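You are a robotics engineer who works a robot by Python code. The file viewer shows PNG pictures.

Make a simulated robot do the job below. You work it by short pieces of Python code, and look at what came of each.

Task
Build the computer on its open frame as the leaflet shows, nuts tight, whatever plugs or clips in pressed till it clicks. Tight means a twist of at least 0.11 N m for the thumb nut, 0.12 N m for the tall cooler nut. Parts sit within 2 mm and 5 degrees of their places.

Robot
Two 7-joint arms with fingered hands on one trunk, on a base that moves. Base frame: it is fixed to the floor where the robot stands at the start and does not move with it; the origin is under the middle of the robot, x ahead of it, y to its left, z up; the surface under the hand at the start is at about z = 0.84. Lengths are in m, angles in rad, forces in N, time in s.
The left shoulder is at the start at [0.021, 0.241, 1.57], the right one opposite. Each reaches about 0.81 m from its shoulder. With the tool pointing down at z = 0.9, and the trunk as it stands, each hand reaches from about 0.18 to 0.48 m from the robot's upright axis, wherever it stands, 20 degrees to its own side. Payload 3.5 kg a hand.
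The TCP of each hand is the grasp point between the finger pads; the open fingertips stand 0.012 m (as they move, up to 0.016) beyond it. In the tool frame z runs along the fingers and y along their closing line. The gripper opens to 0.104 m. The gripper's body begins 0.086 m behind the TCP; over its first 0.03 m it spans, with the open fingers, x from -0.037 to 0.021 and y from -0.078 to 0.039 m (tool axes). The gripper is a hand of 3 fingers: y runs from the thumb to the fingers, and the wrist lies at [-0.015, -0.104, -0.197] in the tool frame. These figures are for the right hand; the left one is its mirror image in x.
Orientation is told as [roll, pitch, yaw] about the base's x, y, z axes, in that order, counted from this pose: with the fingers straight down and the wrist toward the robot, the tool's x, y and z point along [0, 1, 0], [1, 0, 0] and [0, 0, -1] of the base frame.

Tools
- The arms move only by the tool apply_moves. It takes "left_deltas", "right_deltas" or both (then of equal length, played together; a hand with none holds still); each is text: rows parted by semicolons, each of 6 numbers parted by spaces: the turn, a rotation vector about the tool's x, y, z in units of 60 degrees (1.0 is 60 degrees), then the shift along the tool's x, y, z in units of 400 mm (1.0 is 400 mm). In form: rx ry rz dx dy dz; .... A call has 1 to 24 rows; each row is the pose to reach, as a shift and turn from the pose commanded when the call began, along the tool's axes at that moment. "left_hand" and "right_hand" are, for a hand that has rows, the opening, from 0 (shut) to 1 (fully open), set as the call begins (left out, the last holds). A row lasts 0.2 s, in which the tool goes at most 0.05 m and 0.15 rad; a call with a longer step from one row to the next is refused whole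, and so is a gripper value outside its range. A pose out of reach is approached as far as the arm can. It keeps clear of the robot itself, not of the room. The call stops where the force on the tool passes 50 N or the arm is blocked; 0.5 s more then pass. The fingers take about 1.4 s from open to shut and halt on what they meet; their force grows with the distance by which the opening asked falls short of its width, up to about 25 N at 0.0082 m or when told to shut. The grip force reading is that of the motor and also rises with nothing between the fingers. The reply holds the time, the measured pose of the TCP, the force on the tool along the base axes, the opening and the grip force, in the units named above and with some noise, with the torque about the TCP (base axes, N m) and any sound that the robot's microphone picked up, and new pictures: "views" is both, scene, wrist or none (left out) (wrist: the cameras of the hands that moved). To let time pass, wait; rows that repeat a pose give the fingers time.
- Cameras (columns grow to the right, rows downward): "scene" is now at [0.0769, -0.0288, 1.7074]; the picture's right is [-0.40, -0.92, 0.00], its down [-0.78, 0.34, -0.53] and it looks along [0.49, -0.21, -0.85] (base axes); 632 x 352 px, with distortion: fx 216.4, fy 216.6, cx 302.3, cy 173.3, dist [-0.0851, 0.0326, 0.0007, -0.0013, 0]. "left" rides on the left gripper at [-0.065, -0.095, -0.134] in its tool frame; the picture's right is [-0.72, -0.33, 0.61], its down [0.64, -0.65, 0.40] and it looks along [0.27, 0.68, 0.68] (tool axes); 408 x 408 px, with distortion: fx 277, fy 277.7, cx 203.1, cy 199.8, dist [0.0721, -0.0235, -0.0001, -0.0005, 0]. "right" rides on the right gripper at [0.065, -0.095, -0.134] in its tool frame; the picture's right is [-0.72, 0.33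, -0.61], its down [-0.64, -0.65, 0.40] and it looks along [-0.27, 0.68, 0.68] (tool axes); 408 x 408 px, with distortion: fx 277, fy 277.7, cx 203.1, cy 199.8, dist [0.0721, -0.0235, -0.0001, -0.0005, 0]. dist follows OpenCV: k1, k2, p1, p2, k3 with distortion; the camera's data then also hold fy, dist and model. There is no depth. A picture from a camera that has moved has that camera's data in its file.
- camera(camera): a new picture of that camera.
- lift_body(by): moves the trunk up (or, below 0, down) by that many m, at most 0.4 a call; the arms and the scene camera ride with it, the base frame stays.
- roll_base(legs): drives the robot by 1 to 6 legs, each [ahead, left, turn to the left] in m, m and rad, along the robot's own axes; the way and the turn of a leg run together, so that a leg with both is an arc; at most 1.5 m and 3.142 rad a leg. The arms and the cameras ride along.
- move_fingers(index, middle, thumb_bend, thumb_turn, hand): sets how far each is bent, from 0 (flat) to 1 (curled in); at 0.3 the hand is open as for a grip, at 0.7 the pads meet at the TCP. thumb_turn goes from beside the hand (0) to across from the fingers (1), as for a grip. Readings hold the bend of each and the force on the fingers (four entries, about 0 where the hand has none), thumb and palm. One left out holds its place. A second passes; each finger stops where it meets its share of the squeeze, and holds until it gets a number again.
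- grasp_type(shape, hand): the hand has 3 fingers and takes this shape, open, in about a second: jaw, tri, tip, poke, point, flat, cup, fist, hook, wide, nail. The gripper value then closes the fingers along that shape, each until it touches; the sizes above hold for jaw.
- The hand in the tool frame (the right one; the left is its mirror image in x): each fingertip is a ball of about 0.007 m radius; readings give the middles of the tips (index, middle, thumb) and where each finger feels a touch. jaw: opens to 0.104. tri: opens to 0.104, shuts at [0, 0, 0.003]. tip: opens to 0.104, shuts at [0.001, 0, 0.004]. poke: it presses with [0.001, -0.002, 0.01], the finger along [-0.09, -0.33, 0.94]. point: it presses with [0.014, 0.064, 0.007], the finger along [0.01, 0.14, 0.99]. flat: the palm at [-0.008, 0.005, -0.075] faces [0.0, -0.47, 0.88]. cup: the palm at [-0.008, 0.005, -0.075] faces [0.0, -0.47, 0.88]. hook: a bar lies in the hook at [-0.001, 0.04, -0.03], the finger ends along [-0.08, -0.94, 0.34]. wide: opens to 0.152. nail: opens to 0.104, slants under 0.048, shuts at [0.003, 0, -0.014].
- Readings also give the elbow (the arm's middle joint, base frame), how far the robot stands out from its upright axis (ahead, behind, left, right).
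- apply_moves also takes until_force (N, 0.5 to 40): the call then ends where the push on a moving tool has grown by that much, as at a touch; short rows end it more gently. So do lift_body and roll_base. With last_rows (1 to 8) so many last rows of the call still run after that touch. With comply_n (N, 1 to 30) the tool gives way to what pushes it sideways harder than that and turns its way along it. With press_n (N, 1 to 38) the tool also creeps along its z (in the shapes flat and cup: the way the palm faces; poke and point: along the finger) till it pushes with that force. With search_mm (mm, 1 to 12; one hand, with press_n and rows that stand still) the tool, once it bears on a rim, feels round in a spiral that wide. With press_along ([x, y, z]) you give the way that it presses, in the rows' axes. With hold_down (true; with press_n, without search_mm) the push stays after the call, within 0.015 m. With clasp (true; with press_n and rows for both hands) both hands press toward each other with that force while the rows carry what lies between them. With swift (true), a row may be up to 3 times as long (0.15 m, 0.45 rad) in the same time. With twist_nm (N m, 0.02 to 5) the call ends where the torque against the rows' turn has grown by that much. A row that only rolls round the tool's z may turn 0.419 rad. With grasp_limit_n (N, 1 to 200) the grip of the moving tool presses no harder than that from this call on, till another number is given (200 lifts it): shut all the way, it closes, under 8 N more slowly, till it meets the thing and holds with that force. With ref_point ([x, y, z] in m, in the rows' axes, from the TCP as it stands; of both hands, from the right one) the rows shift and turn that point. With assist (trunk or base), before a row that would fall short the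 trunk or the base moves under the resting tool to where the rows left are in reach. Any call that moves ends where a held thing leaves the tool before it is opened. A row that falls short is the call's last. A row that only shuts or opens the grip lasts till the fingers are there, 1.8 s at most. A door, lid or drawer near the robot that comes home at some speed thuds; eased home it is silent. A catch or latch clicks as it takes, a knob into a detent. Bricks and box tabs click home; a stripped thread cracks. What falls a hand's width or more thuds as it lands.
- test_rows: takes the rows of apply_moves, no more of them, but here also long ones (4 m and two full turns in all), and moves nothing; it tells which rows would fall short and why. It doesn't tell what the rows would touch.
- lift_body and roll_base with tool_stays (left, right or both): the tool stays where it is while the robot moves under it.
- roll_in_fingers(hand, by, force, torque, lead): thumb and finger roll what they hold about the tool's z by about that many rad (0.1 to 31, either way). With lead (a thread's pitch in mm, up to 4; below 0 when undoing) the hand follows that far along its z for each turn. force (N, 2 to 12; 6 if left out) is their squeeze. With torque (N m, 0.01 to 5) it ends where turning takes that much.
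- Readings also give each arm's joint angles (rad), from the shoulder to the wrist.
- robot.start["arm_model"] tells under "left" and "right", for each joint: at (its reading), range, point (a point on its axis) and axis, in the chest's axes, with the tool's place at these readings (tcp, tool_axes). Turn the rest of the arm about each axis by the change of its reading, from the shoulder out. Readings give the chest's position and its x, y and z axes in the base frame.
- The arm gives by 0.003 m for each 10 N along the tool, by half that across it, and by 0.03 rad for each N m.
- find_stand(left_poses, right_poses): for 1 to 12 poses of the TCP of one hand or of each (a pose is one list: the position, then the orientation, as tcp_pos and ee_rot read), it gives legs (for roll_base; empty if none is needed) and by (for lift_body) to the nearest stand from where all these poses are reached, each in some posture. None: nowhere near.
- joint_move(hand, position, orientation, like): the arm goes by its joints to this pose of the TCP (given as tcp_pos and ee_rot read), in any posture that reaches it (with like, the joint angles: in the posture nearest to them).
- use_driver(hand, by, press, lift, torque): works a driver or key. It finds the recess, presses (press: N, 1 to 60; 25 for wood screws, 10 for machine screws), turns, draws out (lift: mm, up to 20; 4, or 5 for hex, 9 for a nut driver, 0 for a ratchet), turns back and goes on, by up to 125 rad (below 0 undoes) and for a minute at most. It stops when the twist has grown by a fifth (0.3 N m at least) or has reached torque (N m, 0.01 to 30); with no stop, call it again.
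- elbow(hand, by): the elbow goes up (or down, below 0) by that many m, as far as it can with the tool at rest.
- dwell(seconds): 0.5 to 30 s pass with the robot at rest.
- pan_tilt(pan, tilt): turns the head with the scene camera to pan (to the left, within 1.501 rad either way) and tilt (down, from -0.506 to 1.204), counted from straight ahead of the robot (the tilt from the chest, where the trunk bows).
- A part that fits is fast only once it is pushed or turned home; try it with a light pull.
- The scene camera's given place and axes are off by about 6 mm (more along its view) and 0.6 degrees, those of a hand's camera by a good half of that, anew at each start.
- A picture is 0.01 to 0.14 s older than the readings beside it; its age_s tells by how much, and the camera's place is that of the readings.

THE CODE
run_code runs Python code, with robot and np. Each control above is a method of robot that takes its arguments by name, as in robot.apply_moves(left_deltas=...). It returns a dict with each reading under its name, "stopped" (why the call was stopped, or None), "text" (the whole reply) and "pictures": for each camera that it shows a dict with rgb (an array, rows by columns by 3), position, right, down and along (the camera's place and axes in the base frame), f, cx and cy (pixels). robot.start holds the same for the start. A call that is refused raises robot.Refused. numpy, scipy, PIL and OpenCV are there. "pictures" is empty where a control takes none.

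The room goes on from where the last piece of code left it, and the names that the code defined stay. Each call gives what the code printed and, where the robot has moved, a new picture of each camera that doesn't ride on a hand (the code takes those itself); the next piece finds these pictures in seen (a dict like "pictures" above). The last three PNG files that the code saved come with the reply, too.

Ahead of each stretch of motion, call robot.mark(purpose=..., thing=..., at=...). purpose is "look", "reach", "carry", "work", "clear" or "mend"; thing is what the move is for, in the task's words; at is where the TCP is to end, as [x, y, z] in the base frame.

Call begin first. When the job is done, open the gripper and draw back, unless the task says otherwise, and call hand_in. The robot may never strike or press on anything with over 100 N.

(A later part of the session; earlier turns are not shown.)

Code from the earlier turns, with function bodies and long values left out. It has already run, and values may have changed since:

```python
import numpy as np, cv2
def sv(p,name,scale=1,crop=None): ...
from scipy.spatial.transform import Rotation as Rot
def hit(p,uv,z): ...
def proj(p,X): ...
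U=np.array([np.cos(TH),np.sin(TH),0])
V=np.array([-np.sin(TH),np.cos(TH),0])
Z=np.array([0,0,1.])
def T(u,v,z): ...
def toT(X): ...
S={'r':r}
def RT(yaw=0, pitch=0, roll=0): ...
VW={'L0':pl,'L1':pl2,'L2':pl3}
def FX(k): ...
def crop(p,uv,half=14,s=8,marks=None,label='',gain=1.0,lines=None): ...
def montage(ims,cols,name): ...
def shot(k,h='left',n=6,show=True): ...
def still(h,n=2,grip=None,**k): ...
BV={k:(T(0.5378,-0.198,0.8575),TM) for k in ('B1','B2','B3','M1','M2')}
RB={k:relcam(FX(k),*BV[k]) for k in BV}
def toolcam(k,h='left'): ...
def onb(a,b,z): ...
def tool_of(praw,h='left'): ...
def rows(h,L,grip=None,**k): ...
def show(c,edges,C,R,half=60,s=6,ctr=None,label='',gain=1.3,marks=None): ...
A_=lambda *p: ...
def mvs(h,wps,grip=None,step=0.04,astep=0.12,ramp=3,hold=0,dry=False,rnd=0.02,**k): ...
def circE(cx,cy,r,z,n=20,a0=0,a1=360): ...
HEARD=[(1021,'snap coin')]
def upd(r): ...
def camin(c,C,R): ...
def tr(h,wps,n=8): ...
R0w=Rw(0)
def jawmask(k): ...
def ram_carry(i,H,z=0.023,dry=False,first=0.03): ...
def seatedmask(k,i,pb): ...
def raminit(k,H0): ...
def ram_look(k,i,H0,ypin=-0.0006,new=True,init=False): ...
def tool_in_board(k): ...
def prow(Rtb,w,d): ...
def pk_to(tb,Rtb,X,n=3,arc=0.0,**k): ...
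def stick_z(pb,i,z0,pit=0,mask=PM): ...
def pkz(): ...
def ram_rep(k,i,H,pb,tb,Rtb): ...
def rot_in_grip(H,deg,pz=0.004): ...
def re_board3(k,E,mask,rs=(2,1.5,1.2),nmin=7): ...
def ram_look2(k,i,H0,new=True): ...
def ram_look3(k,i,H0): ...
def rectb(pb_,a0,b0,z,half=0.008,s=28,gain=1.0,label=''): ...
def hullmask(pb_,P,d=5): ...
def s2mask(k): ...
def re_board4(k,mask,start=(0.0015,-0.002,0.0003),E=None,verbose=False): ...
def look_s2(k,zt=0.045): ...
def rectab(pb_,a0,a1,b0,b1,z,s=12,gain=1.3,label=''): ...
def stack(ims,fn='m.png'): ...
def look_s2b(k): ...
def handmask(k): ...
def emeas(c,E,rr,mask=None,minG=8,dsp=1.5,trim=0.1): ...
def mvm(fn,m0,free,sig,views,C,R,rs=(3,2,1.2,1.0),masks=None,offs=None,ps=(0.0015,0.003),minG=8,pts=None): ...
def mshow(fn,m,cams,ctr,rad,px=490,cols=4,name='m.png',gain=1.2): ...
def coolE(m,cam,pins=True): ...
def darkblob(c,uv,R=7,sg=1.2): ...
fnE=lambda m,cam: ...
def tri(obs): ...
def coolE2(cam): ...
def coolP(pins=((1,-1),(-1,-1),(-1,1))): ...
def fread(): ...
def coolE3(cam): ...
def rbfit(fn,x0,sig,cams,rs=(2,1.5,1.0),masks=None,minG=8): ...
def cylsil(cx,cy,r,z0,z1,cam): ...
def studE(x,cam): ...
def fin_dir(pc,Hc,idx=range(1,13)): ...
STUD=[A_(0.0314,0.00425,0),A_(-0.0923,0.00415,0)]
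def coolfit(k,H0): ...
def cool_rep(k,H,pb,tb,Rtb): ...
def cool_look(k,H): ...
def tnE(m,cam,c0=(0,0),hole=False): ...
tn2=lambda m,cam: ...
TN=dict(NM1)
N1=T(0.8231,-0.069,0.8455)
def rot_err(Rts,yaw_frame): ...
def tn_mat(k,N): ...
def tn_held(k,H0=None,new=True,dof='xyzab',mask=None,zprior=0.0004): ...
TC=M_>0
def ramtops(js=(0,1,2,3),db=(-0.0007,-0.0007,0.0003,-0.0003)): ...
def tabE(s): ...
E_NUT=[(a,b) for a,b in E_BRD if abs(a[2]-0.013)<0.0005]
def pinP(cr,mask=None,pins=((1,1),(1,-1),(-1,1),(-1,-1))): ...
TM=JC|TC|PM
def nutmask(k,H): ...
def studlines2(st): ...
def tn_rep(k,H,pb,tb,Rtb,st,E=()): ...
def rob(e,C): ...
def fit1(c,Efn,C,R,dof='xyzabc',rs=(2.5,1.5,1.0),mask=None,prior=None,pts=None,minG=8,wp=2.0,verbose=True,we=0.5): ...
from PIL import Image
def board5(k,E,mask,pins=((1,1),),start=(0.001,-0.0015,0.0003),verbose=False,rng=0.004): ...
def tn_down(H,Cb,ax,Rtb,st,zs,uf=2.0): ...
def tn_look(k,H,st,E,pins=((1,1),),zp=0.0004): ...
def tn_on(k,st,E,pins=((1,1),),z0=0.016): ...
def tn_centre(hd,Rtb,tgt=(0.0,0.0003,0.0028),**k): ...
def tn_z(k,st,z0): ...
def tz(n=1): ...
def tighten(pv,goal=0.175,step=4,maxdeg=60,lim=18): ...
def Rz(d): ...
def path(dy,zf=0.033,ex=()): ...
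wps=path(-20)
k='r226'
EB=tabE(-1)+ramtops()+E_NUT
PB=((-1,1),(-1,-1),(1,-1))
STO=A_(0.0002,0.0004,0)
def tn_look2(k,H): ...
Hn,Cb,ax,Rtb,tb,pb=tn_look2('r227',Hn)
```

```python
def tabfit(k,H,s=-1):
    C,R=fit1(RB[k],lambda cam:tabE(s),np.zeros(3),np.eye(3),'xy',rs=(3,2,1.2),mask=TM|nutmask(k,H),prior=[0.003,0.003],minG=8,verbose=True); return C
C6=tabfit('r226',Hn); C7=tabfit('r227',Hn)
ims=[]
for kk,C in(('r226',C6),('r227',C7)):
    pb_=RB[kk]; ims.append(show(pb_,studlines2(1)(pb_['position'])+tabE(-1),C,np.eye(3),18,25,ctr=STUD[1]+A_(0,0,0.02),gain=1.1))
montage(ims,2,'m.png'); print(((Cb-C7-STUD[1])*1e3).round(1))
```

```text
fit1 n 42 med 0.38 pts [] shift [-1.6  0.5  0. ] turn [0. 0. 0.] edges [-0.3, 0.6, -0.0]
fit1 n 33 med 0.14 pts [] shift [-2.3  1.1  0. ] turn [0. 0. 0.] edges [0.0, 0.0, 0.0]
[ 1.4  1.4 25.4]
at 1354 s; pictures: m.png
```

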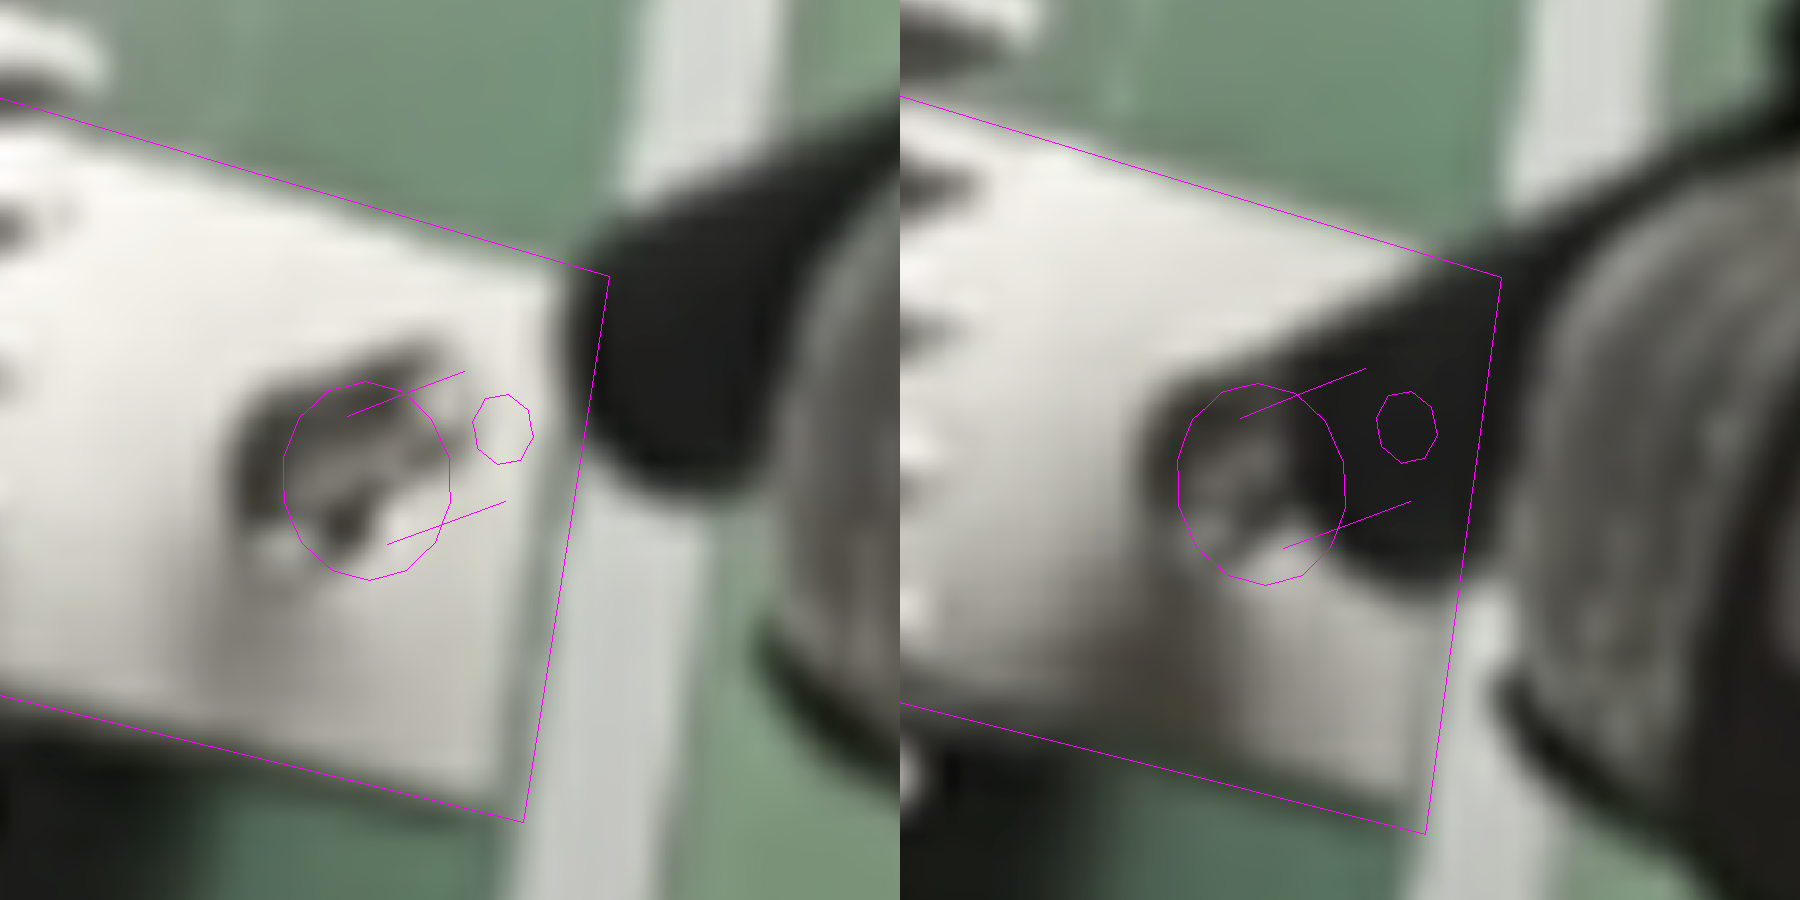

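```python
STO=A_(-0.0011,0.0012,0)
tn_down(Hn,Cb-STO,ax*0.5,Rtb,1,[0.0252,0.0245,0.0235,0.0222,0.021,0.0195,0.018,0.0168]); fread()
Hn,Cb,ax,Rtb,tb,pb=tn_look2('r228',Hn)
```

```text
right T [ 0.8018 -0.5503  0.9238] F [0.1 0.8 0.1] w 0.0085 gf 3.2 | stop: stopped in row 5 (right hand): the force on the tool changed by as much as was asked; the commanded pose now lies on the row's line, as far along as the tool got | right joints allow a turn about the tool's z of: [1.92, -1.047] / stopped in row 5 (right hand): the force on the tool changed by as much as was asked; the commanded pose now lies on the row's line, as far along as the tool got
['right_wrist_force: [0.4, 0.7, 0.1]', 'right_ft_torque: [-0.04, 0.0, 0.01]', 'right_gripper_width: 0.0085', 'right_finger_force: 3.2', 'right_finger forces: [0.0, 0.1, 0.0, 0.0, 0.0, 0.0]', 'right_fingertips: [[0.0026, 0.0049, 0.0029], [-0.0093, -0.0026, -0.0537], [0.0011, -0.0113, 0.0026]]']
nut head in tool [-2.4 -1.6  3.8] foot [-2.4 -2.2 38.8] tilt [ 1. -0. -0.]
board5 (996, 0.21632210318405964) [1.6 0.3 1. ] [0.1  0.01 0.09]
foot-stud [-1.8  1.4 23.2] head-stud [-1.2  1.5 58.2] lean a,b deg [1.  0.2]
  tool z in board 62.0
at 1356 s; pictures: scene, m.png
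```

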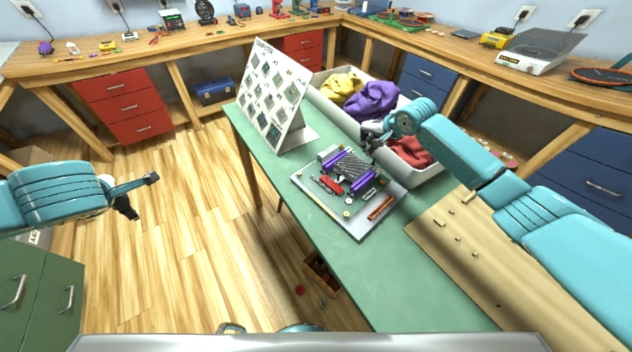

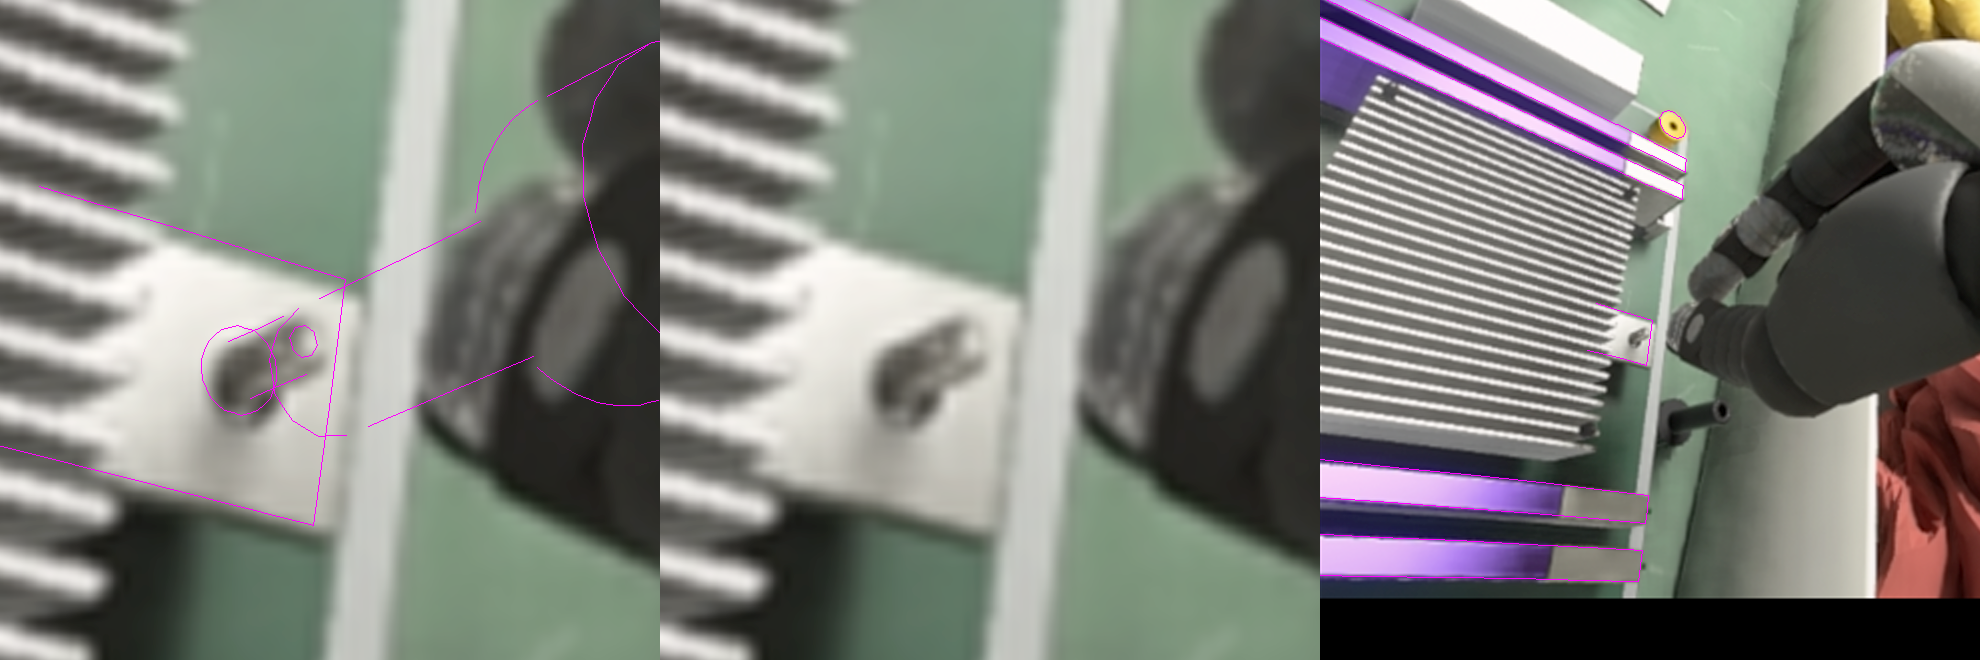

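```python
print(S['r']['text'][-600:]); print(HEARD[-3:])
k='r229'; shot(k,'right',n=8,show=False); pb,tb,Rtb=board5(k,EB,TM,pins=(),start=(0.001,0.0003,0.0005))
sv(VW[k],'l.png',3)
X=A_(-0.125,0.04,-0.005); crop(pb,A_(238,300,0)[:2]*0+proj(pb,X),50,10,gain=2.0).save('m.png')
```

```text
0.866, 1.386, 0.794, -1.087, 0.244]
right_elbow: [0.7255, -0.4327, 1.0864]
right joints allow a turn about the tool's z of: [1.92, -1.047]
trunk travel left (down, up): [-0.336, 0.419]
robot x, y, heading: [1.1819, -0.5549, -2.469]
stands out: [0.666, 0.24, 0.598, 0.457]
chest position: [1.1528, -0.5758, 1.2422]
chest axes: [[-0.7778, -0.6204, -0.1006], [0.6235, -0.7818, 0.0], [-0.0787, -0.0628, 0.9949]]
head pan, tilt: [-0.002, 0.85]
stopped in row 5 (right hand): the force on the tool changed by as much as was asked; the commanded pose now lies on the row's line, as far along as the tool got
[(1120.1, 'heard: snap'), (1162.1, 'heard: snap'), (1209.3, 'heard: snap')]
board5 (1003, 0.20727691501646517) [1.5 0.3 1. ] [0.1  0.02 0.07]
at 1356 s; pictures: l.png, m.png
```

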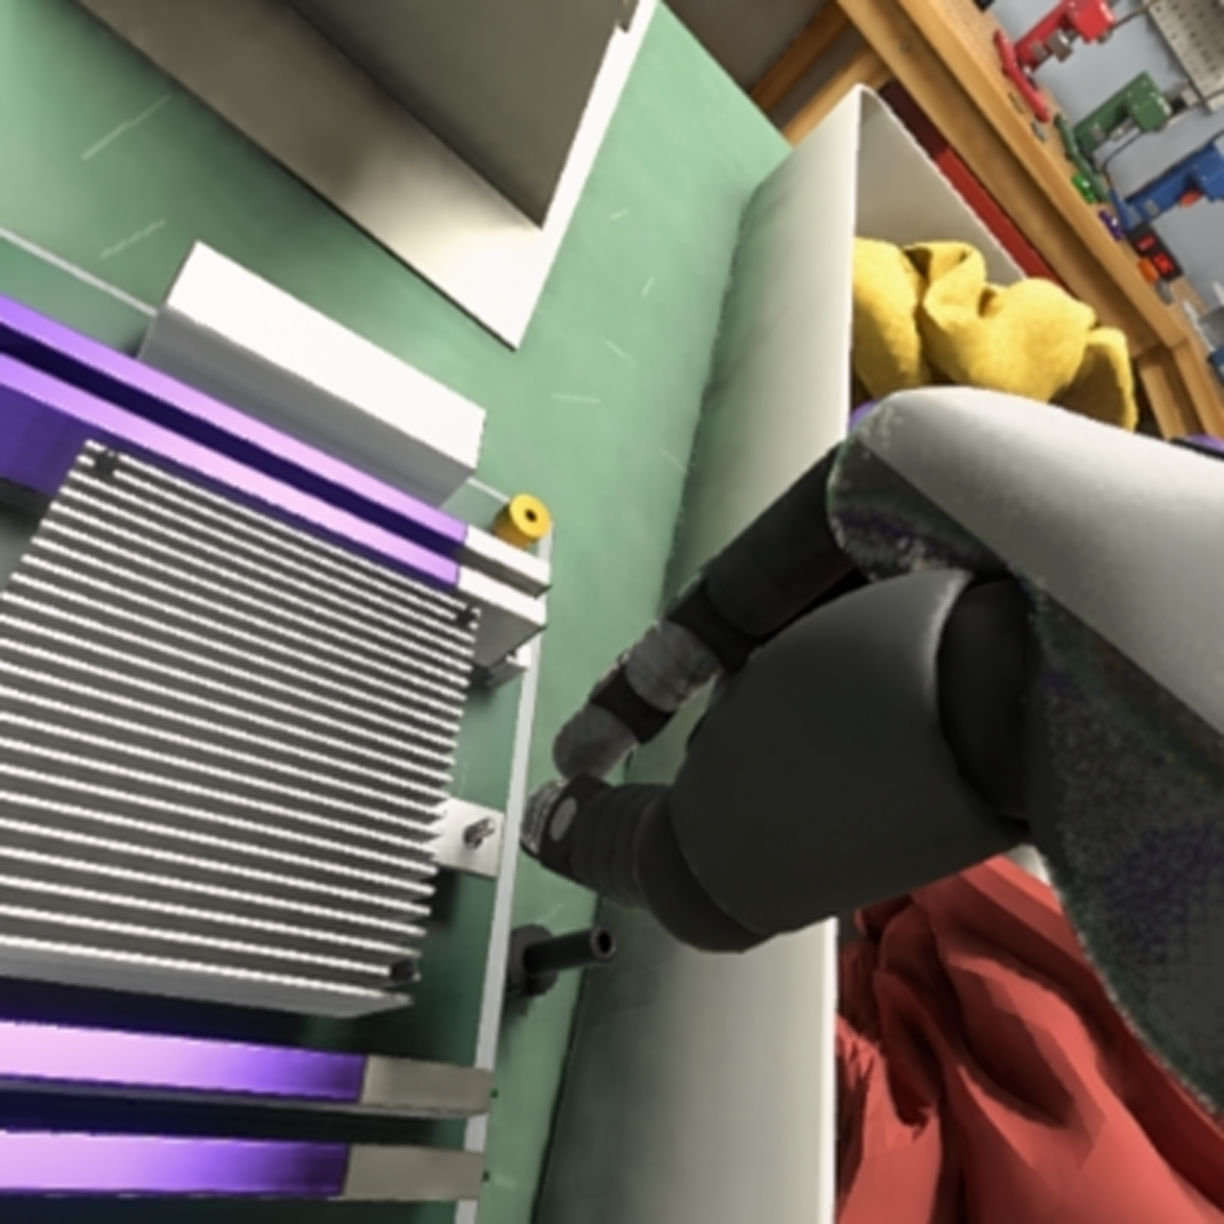

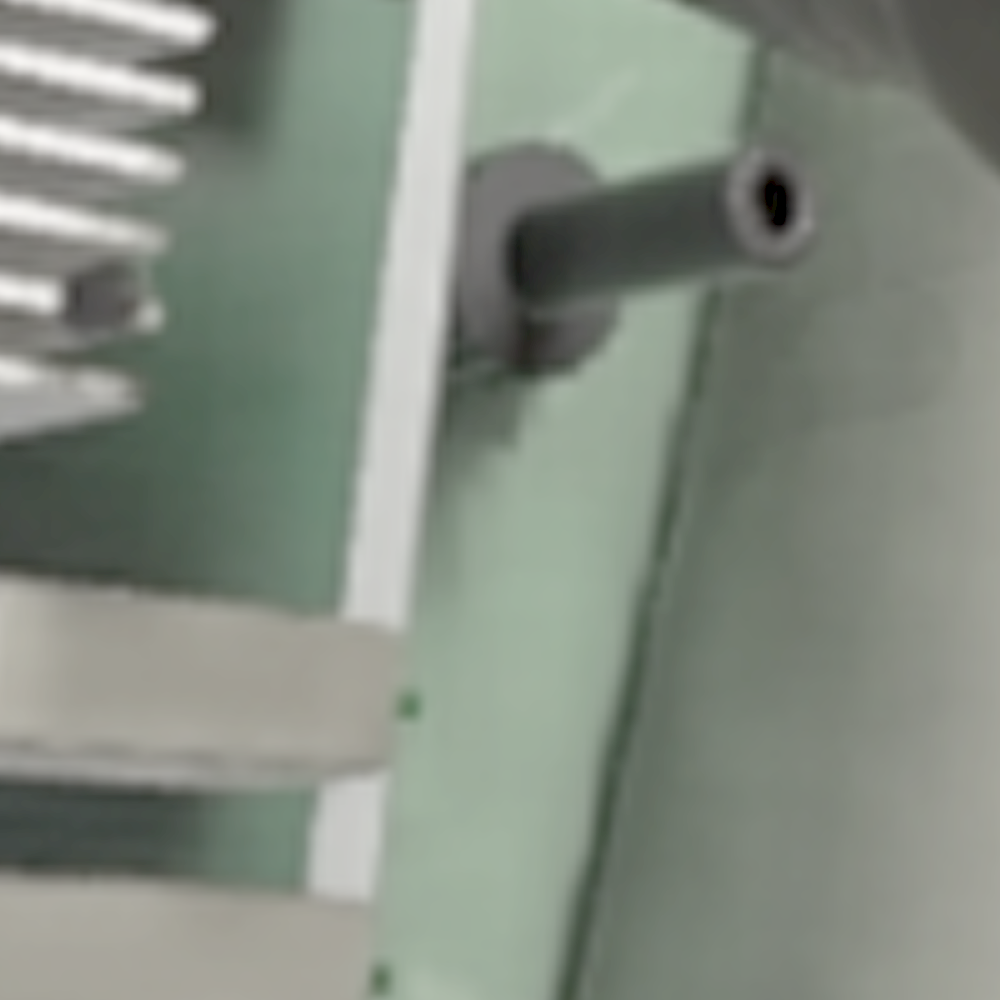

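```python
FLIP=np.diag([1.,-1,-1])
X=hit(pb,A_(601/3,942/3,0)[:2],0.0184); print('foot',X*1e3)
def EU(cam):
    m=TN; a0=np.degrees(np.arctan2(cam[1],cam[0]))
    return circE(0,0,m['rs'],0.04,14)+cylsil(0,0,m['rs'],0.014,0.04,cam)+circE(0,0,m['rh'],0.010,8,a0+100,a0+260)
NU,_=fit1(pb,EU,A_(X[0],X[1],-0.0216),np.eye(3),'xyz',rs=(3,2,1.2),prior=[0.003,0.003,0.001],minG=8); print(NU*1e3,toT(onb(*NU)))
# tub: foot line and rim in this picture
P=lambda uv,z:hit(pb,np.array(uv)/3.,z)
for uv in((748,205),(690,450),(630,760),(575,1010),(540,1200)): print('foot line',(P(uv,-0.0216)*1e3).round(0))
for z in(0.06,0.069,0.08): print(z,[(P(uv,z)[:2]*1e3).round(0).tolist() for uv in((859,90),(851,400),(836,930),(835,1200))])
for uv in((551,520),(525,800),(503,1000),(480,1220)): print('frame edge',(P(uv,-0.0114)*1e3).round(0))
show(pb,EU(camin(pb,NU,np.eye(3))),NU,np.eye(3),45,11,ctr=(0,0,0.02),gain=2.0).save('m.png')
```

```text
foot [-130.3507   22.3612   18.4   ]
fit1 n 49 med 0.14 pts [] shift [-0.5 -0.3 -0.2] turn [0. 0. 0.] edges [0.0, 0.0, -0.2, 0.7, -0.6, -0.5, -0.1, -0.2, 1.1, 0.2, -0.2, 0.1, 0.0, 0.0, 0.4, 0.1, 0.1, 0.0]
[-130.8871   22.0518  -21.8118] [ 0.7601 -0.5393  0.8396]
foot line [-255. -477.  -22.]
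foot line [-200. -216.  -22.]
foot line [-170.  -49.  -22.]
foot line [-153.   31.  -22.]
foot line [-146.   72.  -22.]
0.06 [[-273.0, -518.0], [-210.0, -189.0], [-167.0, 19.0], [-158.0, 68.0]]
0.069 [[-253.0, -477.0], [-195.0, -171.0], [-155.0, 22.0], [-146.0, 68.0]]
0.08 [[-230.0, -426.0], [-177.0, -149.0], [-141.0, 26.0], [-133.0, 68.0]]
frame edge [-121. -122.  -11.]
frame edge [-123.  -19.  -11.]
frame edge [-123.   33.  -11.]
frame edge [-124.   76.  -11.]
at 1356 s; pictures: m.png
```

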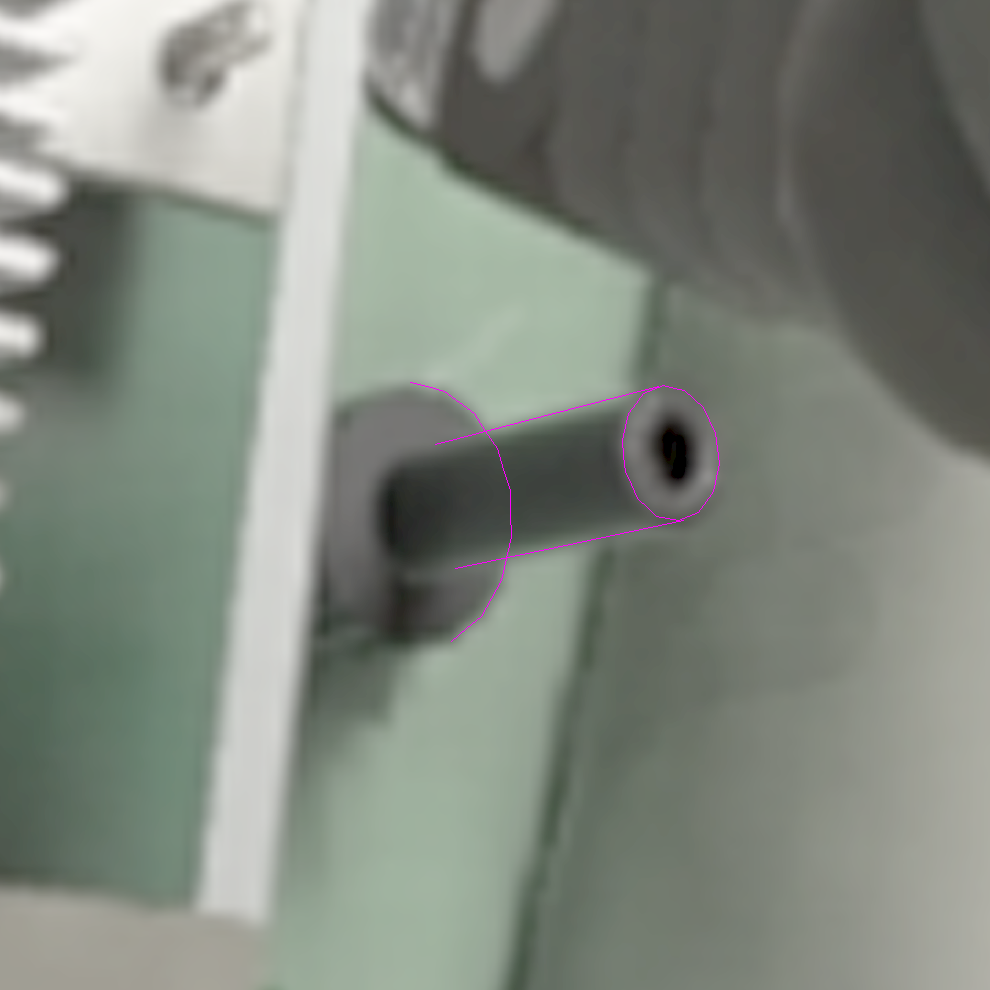

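```python
O=T(0,0,0)
def ortho(c,u0,u1,v0,v1,z,s=1500,gain=1.2):
    us=np.arange(u0,u1,1/s); vs=np.arange(v0,v1,1/s); UU,VV=np.meshgrid(us,vs,indexing='ij')
    X=O+UU[...,None]*U+VV[...,None]*V+z*Z; d=(X.reshape(-1,3)-c['position']); fr=(d@c['along'])/np.linalg.norm(d,axis=1)
    uv=proj(c,X.reshape(-1,3)).reshape(len(us),len(vs),2).astype(np.float32); uv[fr.reshape(len(us),len(vs))<0.45]=-10
    im=cv2.remap(np.clip(c['rgb'].astype(np.float32)*gain,0,255).astype(np.uint8),uv[...,0],uv[...,1],cv2.INTER_CUBIC)
    for u in np.arange(np.ceil(u0*20)/20,u1,0.05): cv2.line(im,(0,int((u-u0)*s)),(12,int((u-u0)*s)),(255,0,255),1); cv2.putText(im,'%.2f'%u,(14,int((u-u0)*s)+4),0,0.4,(255,0,255),1)
    for v in np.arange(np.ceil(v0*20)/20,v1,0.05): cv2.line(im,(int((v-v0)*s),0),(int((v-v0)*s),12),(255,0,255),1); cv2.putText(im,'%.2f'%v,(int((v-v0)*s)-15,26),0,0.4,(255,0,255),1)
    return Image.fromarray(im)
montage([ortho(FX('r220'),0.5,0.95,-0.35,0.25,0.8455,1500,1.0),ortho(seen['scene'],0.5,0.95,-0.35,0.25,0.8455,1500,1.0)],2,'m.png')
```

```text
at 1356 s; pictures: m.png
```

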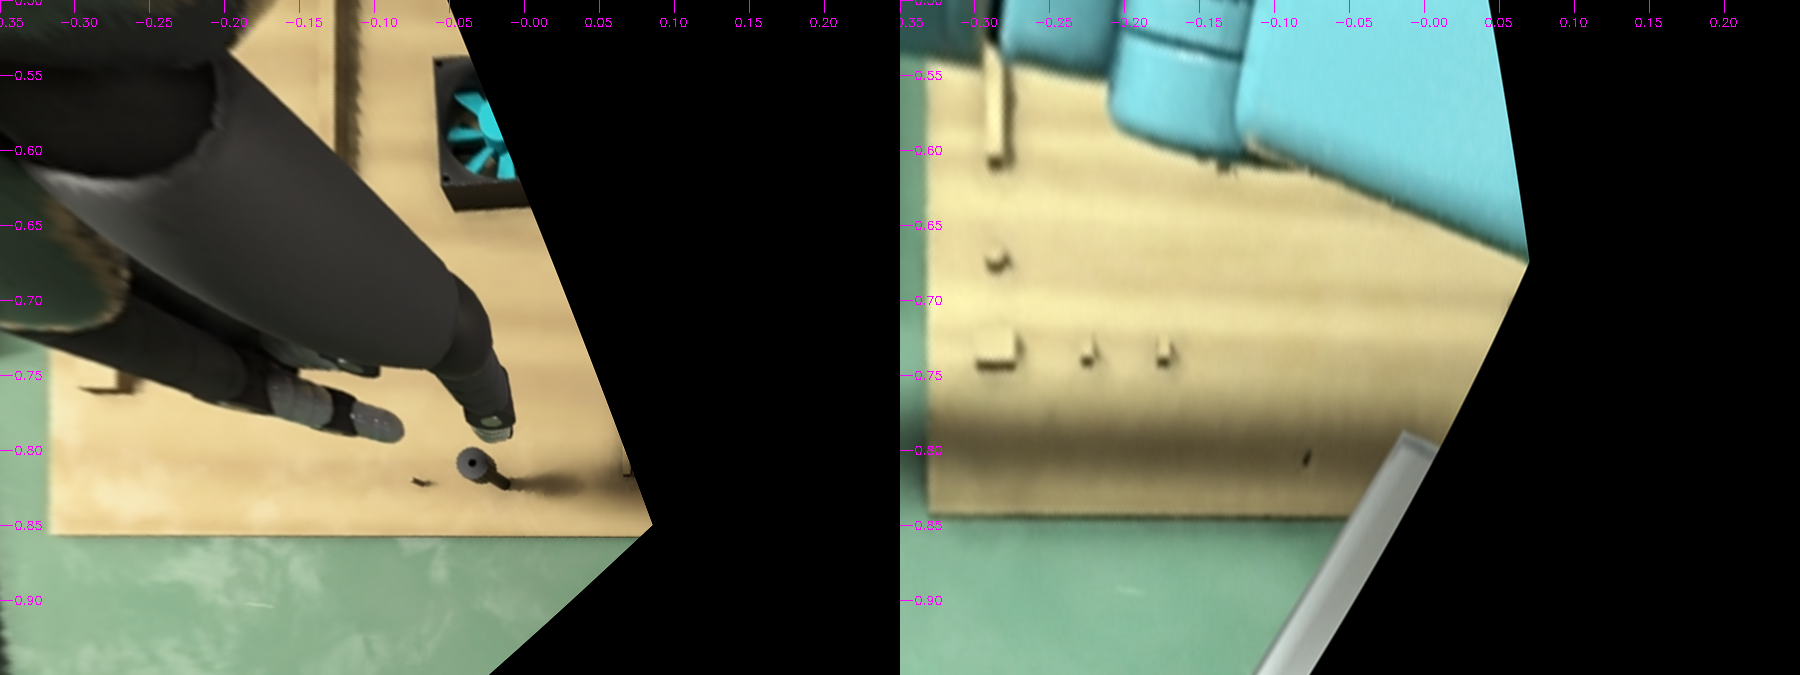

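```python
def Ry(d): return Rot.from_euler('y',d,degrees=True).as_matrix()
def RTy(yaw,th): return RT(yaw)@Ry(th)
NUw=BV['r229'][0]+BV['r229'][1]@NU
GJ=A_(-0.0025,0.0015,0.004)   # centre of the three-finger grip in the tool
R1=RTy(84,-12); P1=NUw+0.034*Z-R1@GJ; print(toT(P1))
W1=[(P1+0.035*Z+0.006*U,R1),(P1,R1)]
print('pick1',tr('right',W1))
Lm=T(0.72,-0.075,0.8455)
for yw in(0,15,30):
    R2=RTy(yw,-58); P2=Lm+0.031*Z
    W2=[(P1+0.05*Z+0.008*U,R1),(T(0.80,-0.44,0.955),RTy(75,-15)),(T(0.79,-0.30,0.95),RTy(50+yw/3,-28)),(T(0.75,-0.15,0.93),RTy(20+yw/2,-45)),(P2+0.025*Z,R2),(P2,R2)]
    R3=RTy(yw,60); P3=Lm+0.012*Z+0.03*V
    W3=[(P2+0.04*Z,RTy(yw,-35)),(P2+0.05*Z+0.03*V,RTy(yw,20)),(P3+0.03*Z+0.01*V,R3),(P3,R3)]
    R4=RTy(yw,-21); P4=N1+0.05*Z
    W4=[(P3+0.04*Z,RTy(yw,50)),(P4+0.02*Z,R4),(P4,R4)]
    print(yw,'lay',tr('right',W1+W2)); print('   pick2',tr('right',W1+W2+W3)); print('   peg',tr('right',W1+W2+W3+W4))
```

```text
[ 0.7649 -0.5377  0.878 ]
pick1 (2, 'every row is in reach\nright fingertips at the last pose, as now bent (base frame): [[0.539, -0.769, 0.874], [0.545, -0.76, 0.928], [0.546, -0.753, 0.876]]')
0 lay (10, 'every row is in reach\nright fingertips at the last pose, as now bent (base frame): [[0.648, -0.307, 0.873], [0.644, -0.348, 0.91], [0.663, -0.314, 0.875]]')
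   pick2 (19, 'every row is in reach\nright fingertips at the last pose, as now bent (base frame): [[0.655, -0.285, 0.856], [0.682, -0.241, 0.874], [0.672, -0.289, 0.856]]')
   peg (24, 'right hand would fall short: row 22, 23, 24 (row 22: joint 4 at its end (1 is at the shoulder); short by 0.01 m and 0.122 rad; the last pose is in reach with the trunk moved by 0.05 m; with assist the robot looks for a place from which the rows are in reach)\nright fingertips at the last pose, as now')
15 lay (9, 'every row is in reach\nright fingertips at the last pose, as now bent (base frame): [[0.647, -0.309, 0.873], [0.654, -0.349, 0.91], [0.663, -0.311, 0.875]]')
   pick2 (18, 'every row is in reach\nright fingertips at the last pose, as now bent (base frame): [[0.656, -0.287, 0.856], [0.67, -0.237, 0.874], [0.673, -0.286, 0.856]]')
   peg (24, 'right hand would fall short: row 23, 24 (row 23: joint 4, 5 at its end (1 is at the shoulder); short by 0.023 m and 0.262 rad; the last pose is in reach with the trunk moved by 0.05 m; with assist the robot looks for a place from which the rows are in reach)\nright fingertips at the last pose, as now')
30 lay (9, 'every row is in reach\nright fingertips at the last pose, as now bent (base frame): [[0.646, -0.31, 0.873], [0.663, -0.347, 0.91], [0.663, -0.308, 0.875]]')
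   pick2 (18, 'every row is in reach\nright fingertips at the last pose, as now bent (base frame): [[0.657, -0.289, 0.856], [0.658, -0.237, 0.874], [0.673, -0.283, 0.856]]')
   peg (24, 'right hand would fall short: row 23, 24 (row 23: joint 4 at its end (1 is at the shoulder); short by 0.016 m and 0.192 rad; the last pose is in reach with the trunk moved by 0.05 m; with assist the robot looks for a place from which the rows are in reach)\nright fingertips at the last pose, as now be')
at 1356 s; pictures: scene
```

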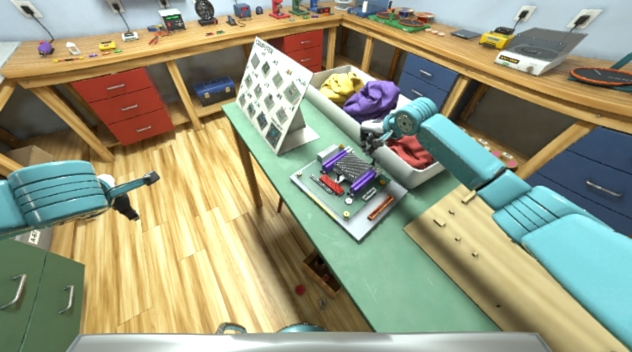

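```python
robot.mark(purpose='mend',thing='second tall cooler nut',at=list(P1))
upd(robot.grasp_type(shape='jaw',hand='right'))
mvs('right',[(P1+0.032*Z+0.006*U,R1)],step=0.015,grip=0.30,hold=1); fread()
def nu_look(k,N):
    c=shot(k,'right',n=8,show=False); pc=toolcam(k,'right')
    C,_=fit1(c,EU,N,R0w,'xyz',rs=(5,3,2,1.2),prior=[0.003,0.003,0.001],minG=8,mask=None)
    pt,Rt=tool_of(VW[k],'right'); g=Rt.T@(C+0.034*Z-pt); print(toT(C),'grip point in tool',(g*1e3).round(1))
    tp=np.array(S['r']['right_fingertips']); L=[proj(c,C+np.array([A,B])@R0w.T) for A,B in EU(camin(c,C,R0w))]+balls(pc,tp)
    crop(pc,proj(pc,A_(0,0,0.022)),65,8,gain=2.0,lines=L).save('m.png'); return C,g
def balls(pc,tp):
    L=[]
    for X in tp:
        v=X-pc['position']; e1=np.cross(v,Z); e1/=np.linalg.norm(e1); e2=np.cross(v/np.linalg.norm(v),e1); th=np.linspace(0,2*np.pi,30)[:,None]; L.append(proj(pc,X+0.007*(np.cos(th)*e1+np.sin(th)*e2)))
    return L
NUw,g=nu_look('r230',NUw); sv(VW['r230'],'l.png',3)
```

```text
right T [ 0.7701 -0.5376  0.9077] F [ 0.5 -0.1 -0.8] w 0.0323 gf 0.0 | stop: None | right joints allow a turn about the tool's z of: [1.92, -1.047]
   err mm [-0.9  0.2 -2.3] deg 0.18
['right_wrist_force: [0.4, -0.3, -0.8]', 'right_ft_torque: [-0.02, -0.04, 0.02]', 'right_gripper_width: 0.0323', 'right_finger_force: 0.0', 'right_finger forces: [0.0, 0.0, 0.1, 0.0, 0.0, 0.1]', 'right_fingertips: [[0.0057, 0.0205, 0.0045], [-0.0108, 0.0238, 0.0037], [0.0, -0.0231, 0.0029]]']
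fit1 n 56 med 0.20 pts [] shift [-1.4  0.2 -0.1] turn [0. 0. 0.] edges [0.0, 0.0, 0.1, 0.8, -0.4, -0.1, 0.6, 0.5, -0.5, -0.0, 0.1, 0.2, 0.4, 1.0, -0.1, 0.3, -0.1, -0.0, 0.2, 0.4, -0.0, -0.2]
[ 0.7601 -0.5387  0.8405] grip point in tool [-2.8  1.8 37. ]
at 1359 s; pictures: scene, m.png, l.png
```

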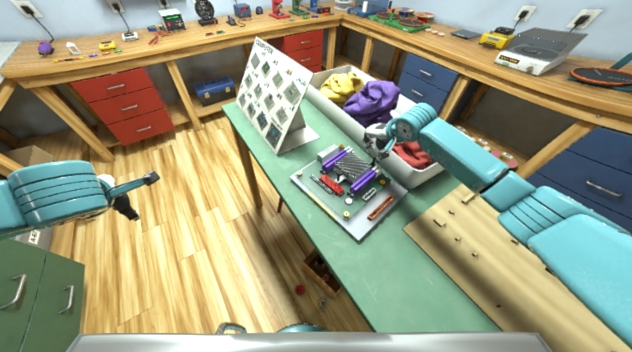

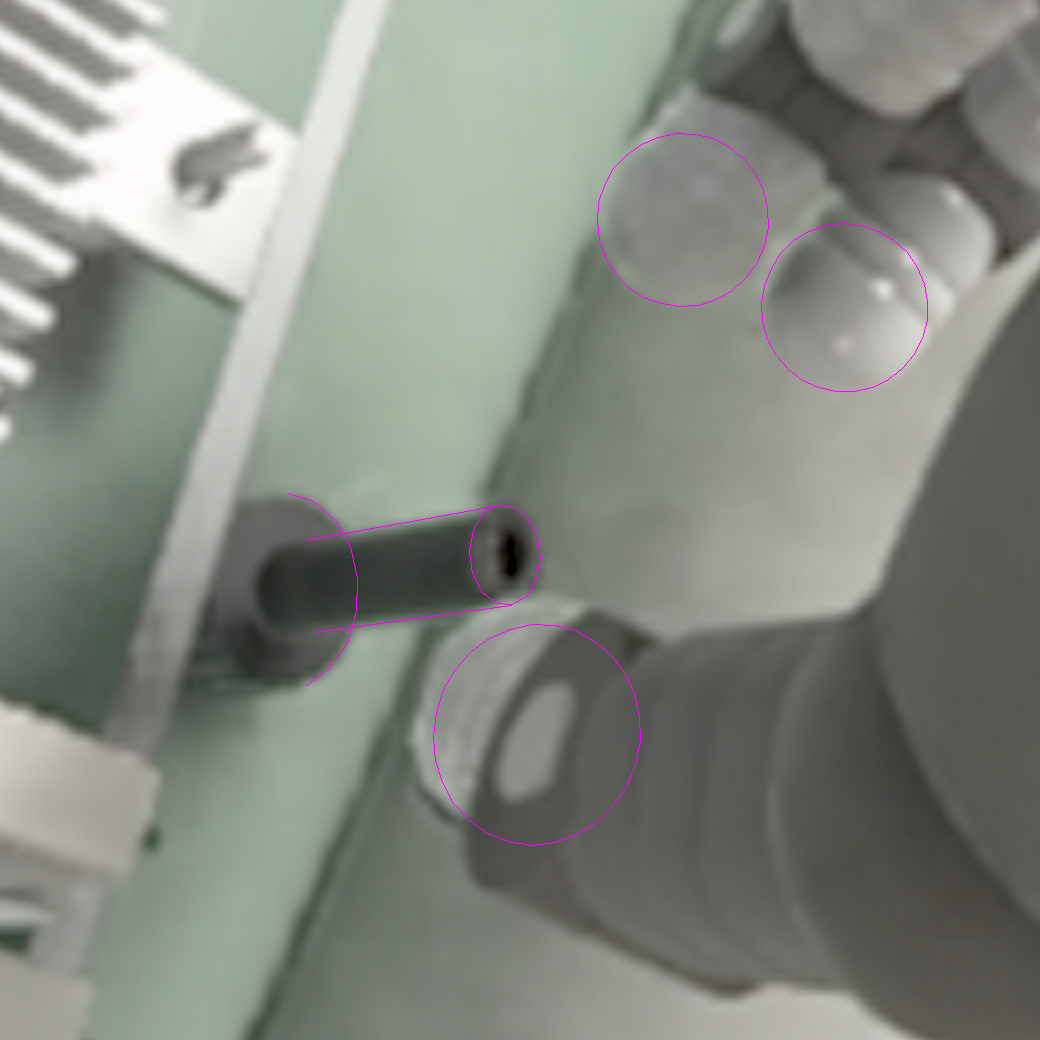

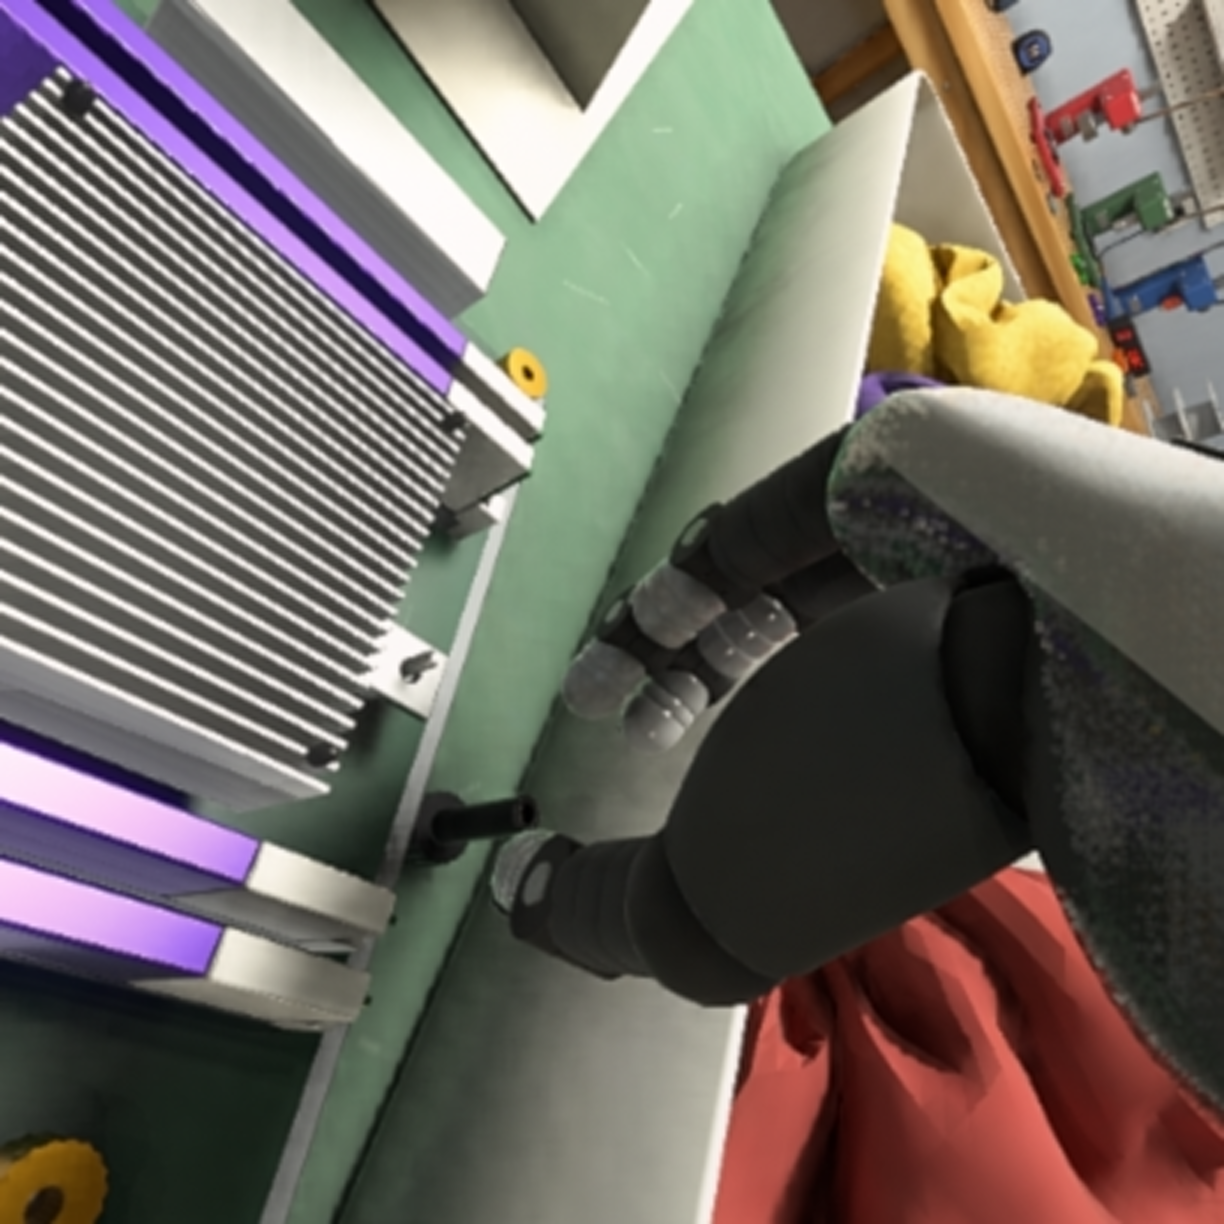

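```python
d=g-GJ
rows('right',[(0,0,0,*(d*t)) for t in(0.15,0.3,0.45,0.6,0.75,0.88,1,1)],until_force=3); fread()
NUw,g=nu_look('r231',NUw)
```

```text
right T [ 0.7644 -0.5398  0.8775] F [-0.2 -0.3  0.9] w 0.0322 gf 0.0 | stop: None | right joints allow a turn about the tool's z of: [1.745, -0.873]
['right_wrist_force: [-0.3, -0.2, 0.9]', 'right_ft_torque: [0.03, 0.0, 0.03]', 'right_gripper_width: 0.0322', 'right_finger_force: 0.0', 'right_finger forces: [0.0, 0.0, 0.0, 0.0, 0.0, 0.0]', 'right_fingertips: [[0.0059, 0.0219, 0.0046], [-0.0112, 0.0236, 0.004], [0.0, -0.0231, 0.0029]]']
fit1 n 66 med 0.25 pts [] shift [-0.2  0.2 -0.6] turn [0. 0. 0.] edges [-0.1, -0.6, 0.8, 0.4, 0.2, -0.1, 0.0, -0.2, -0.2, -0.1, 0.1, -0.0, 0.6, -0.3, 0.2, -0.6, -0.0, 0.3, 0.5, -0.0, -0.2]
[ 0.7598 -0.5385  0.8399] grip point in tool [-3.   0.2  4.7]
at 1361 s; pictures: scene, m.png
```

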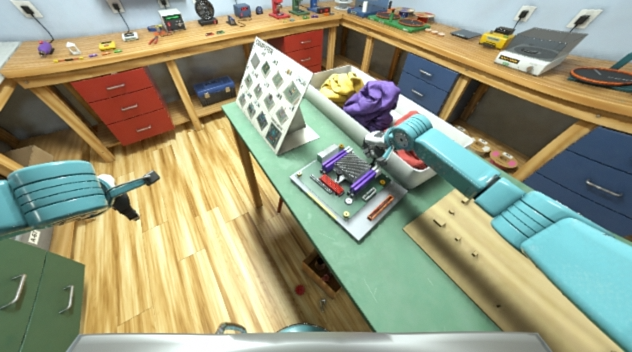

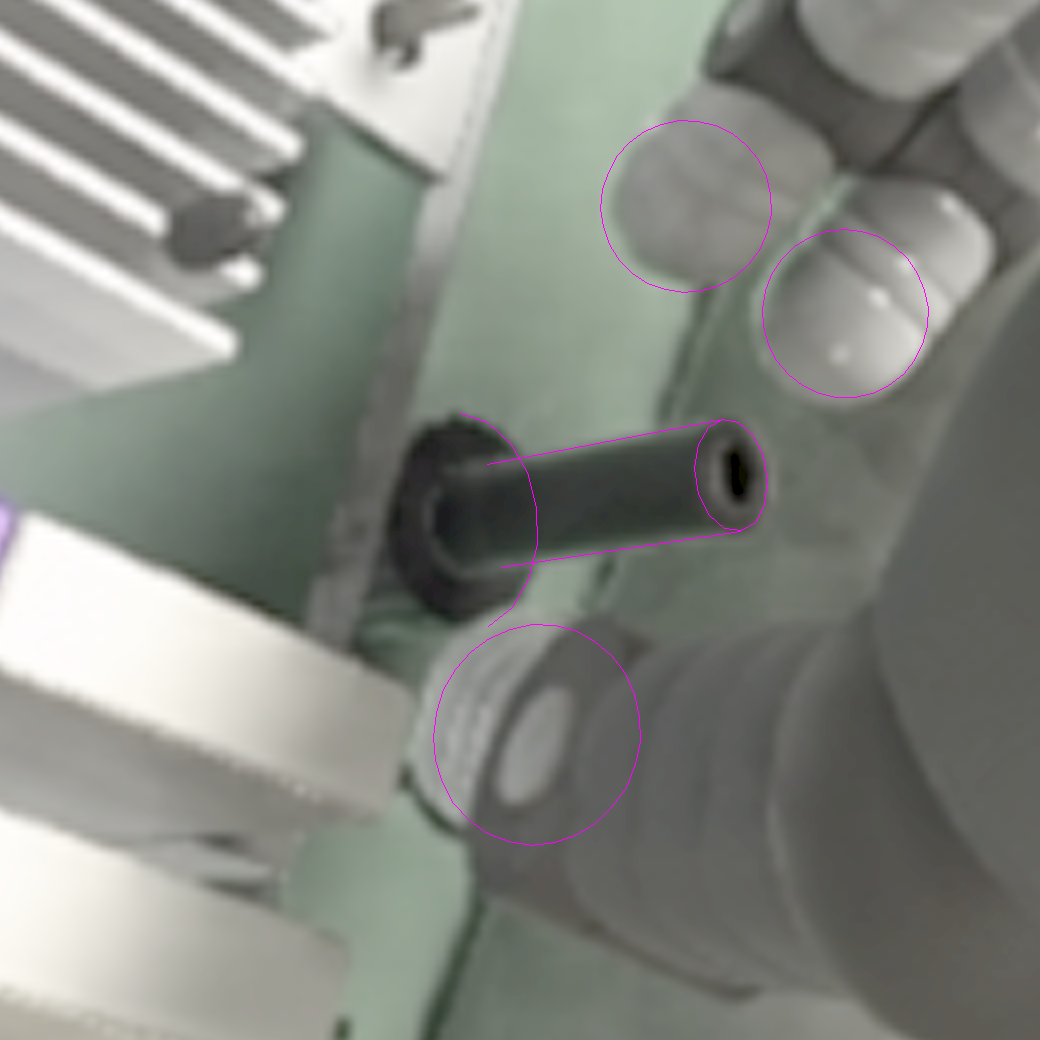

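```python
r=still('right',5,grip=0.0,grasp_limit_n=8); fread()
def nu_held(k,H):
    shot(k,'right',n=8,show=False); pc=toolcam(k,'right'); o=A_(0,0,0.034)
    E=lambda cam:circE(0,0,TN['rs'],0.04,14)+cylsil(0,0,TN['rs'],0.012,0.04,cam)+circE(0,0,TN['rh'],0.010,16)
    Eh=lambda cam:[(A-o,B-o) for A,B in E(cam+o)]
    Hh=fit1(pc,Eh,H[0]+H[1]@o,H[1],'xyzab',rs=(4,2.5,1.5,1.0),prior=[0.002,0.002,0.0005,0.06,0.06],mask=TC,minG=10,verbose=False)
    H=(Hh[0]-Hh[1]@o,Hh[1]); print(fit1.q,'grip pt',(Hh[0]*1e3).round(1),'head end',(H[0]*1e3).round(1),'axis',H[1][:,2].round(3))
    L=[proj(pc,H[0]+np.array([A,B])@H[1].T) for A,B in E(camin(pc,*H))]+balls(pc,np.array(S['r']['right_fingertips']))
    crop(pc,proj(pc,A_(0,0,0.015)),50,10,gain=2.0,lines=L).save('m.png'); return H
pt,Rt=tool_of(VW['r231'],'right'); Hu=nu_held('r232',(Rt.T@(NUw-pt),Rt.T@R0w))
```

```text
right T [ 0.7645 -0.5399  0.878 ] F [-0.3 -0.4  0.9] w 0.0 gf 7.5 | stop: None | right joints allow a turn about the tool's z of: [1.745, -0.873]
['right_wrist_force: [-0.4, -0.3, 0.9]', 'right_mean force: [0.14, -0.09, 0.17]', 'right_ft_torque: [-0.02, 0.01, -0.02]', 'right_gripper_width: 0.0', 'right_finger_force: 7.5', 'right_finger forces: [2.2, 4.2, 0.1, 0.0, 4.6, 0.1]', 'right_fingertips: [[0.0058, 0.0012, 0.0032], [-0.0103, 0.0044, 0.0042], [0.0012, -0.0077, 0.0021]]', 'right_touch: [[0.0023, 0.0021, 0.0074], [-0.0059, 0.0028, 0.0037], [-0.0009, -0.0023, 0.003]]']
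(43, 0.321937953723214) grip pt [-2.6  0.5  4.6] head end [ 3.  -1.8 38. ] axis [-0.166  0.068 -0.984]
at 1364 s; pictures: scene, m.png
```

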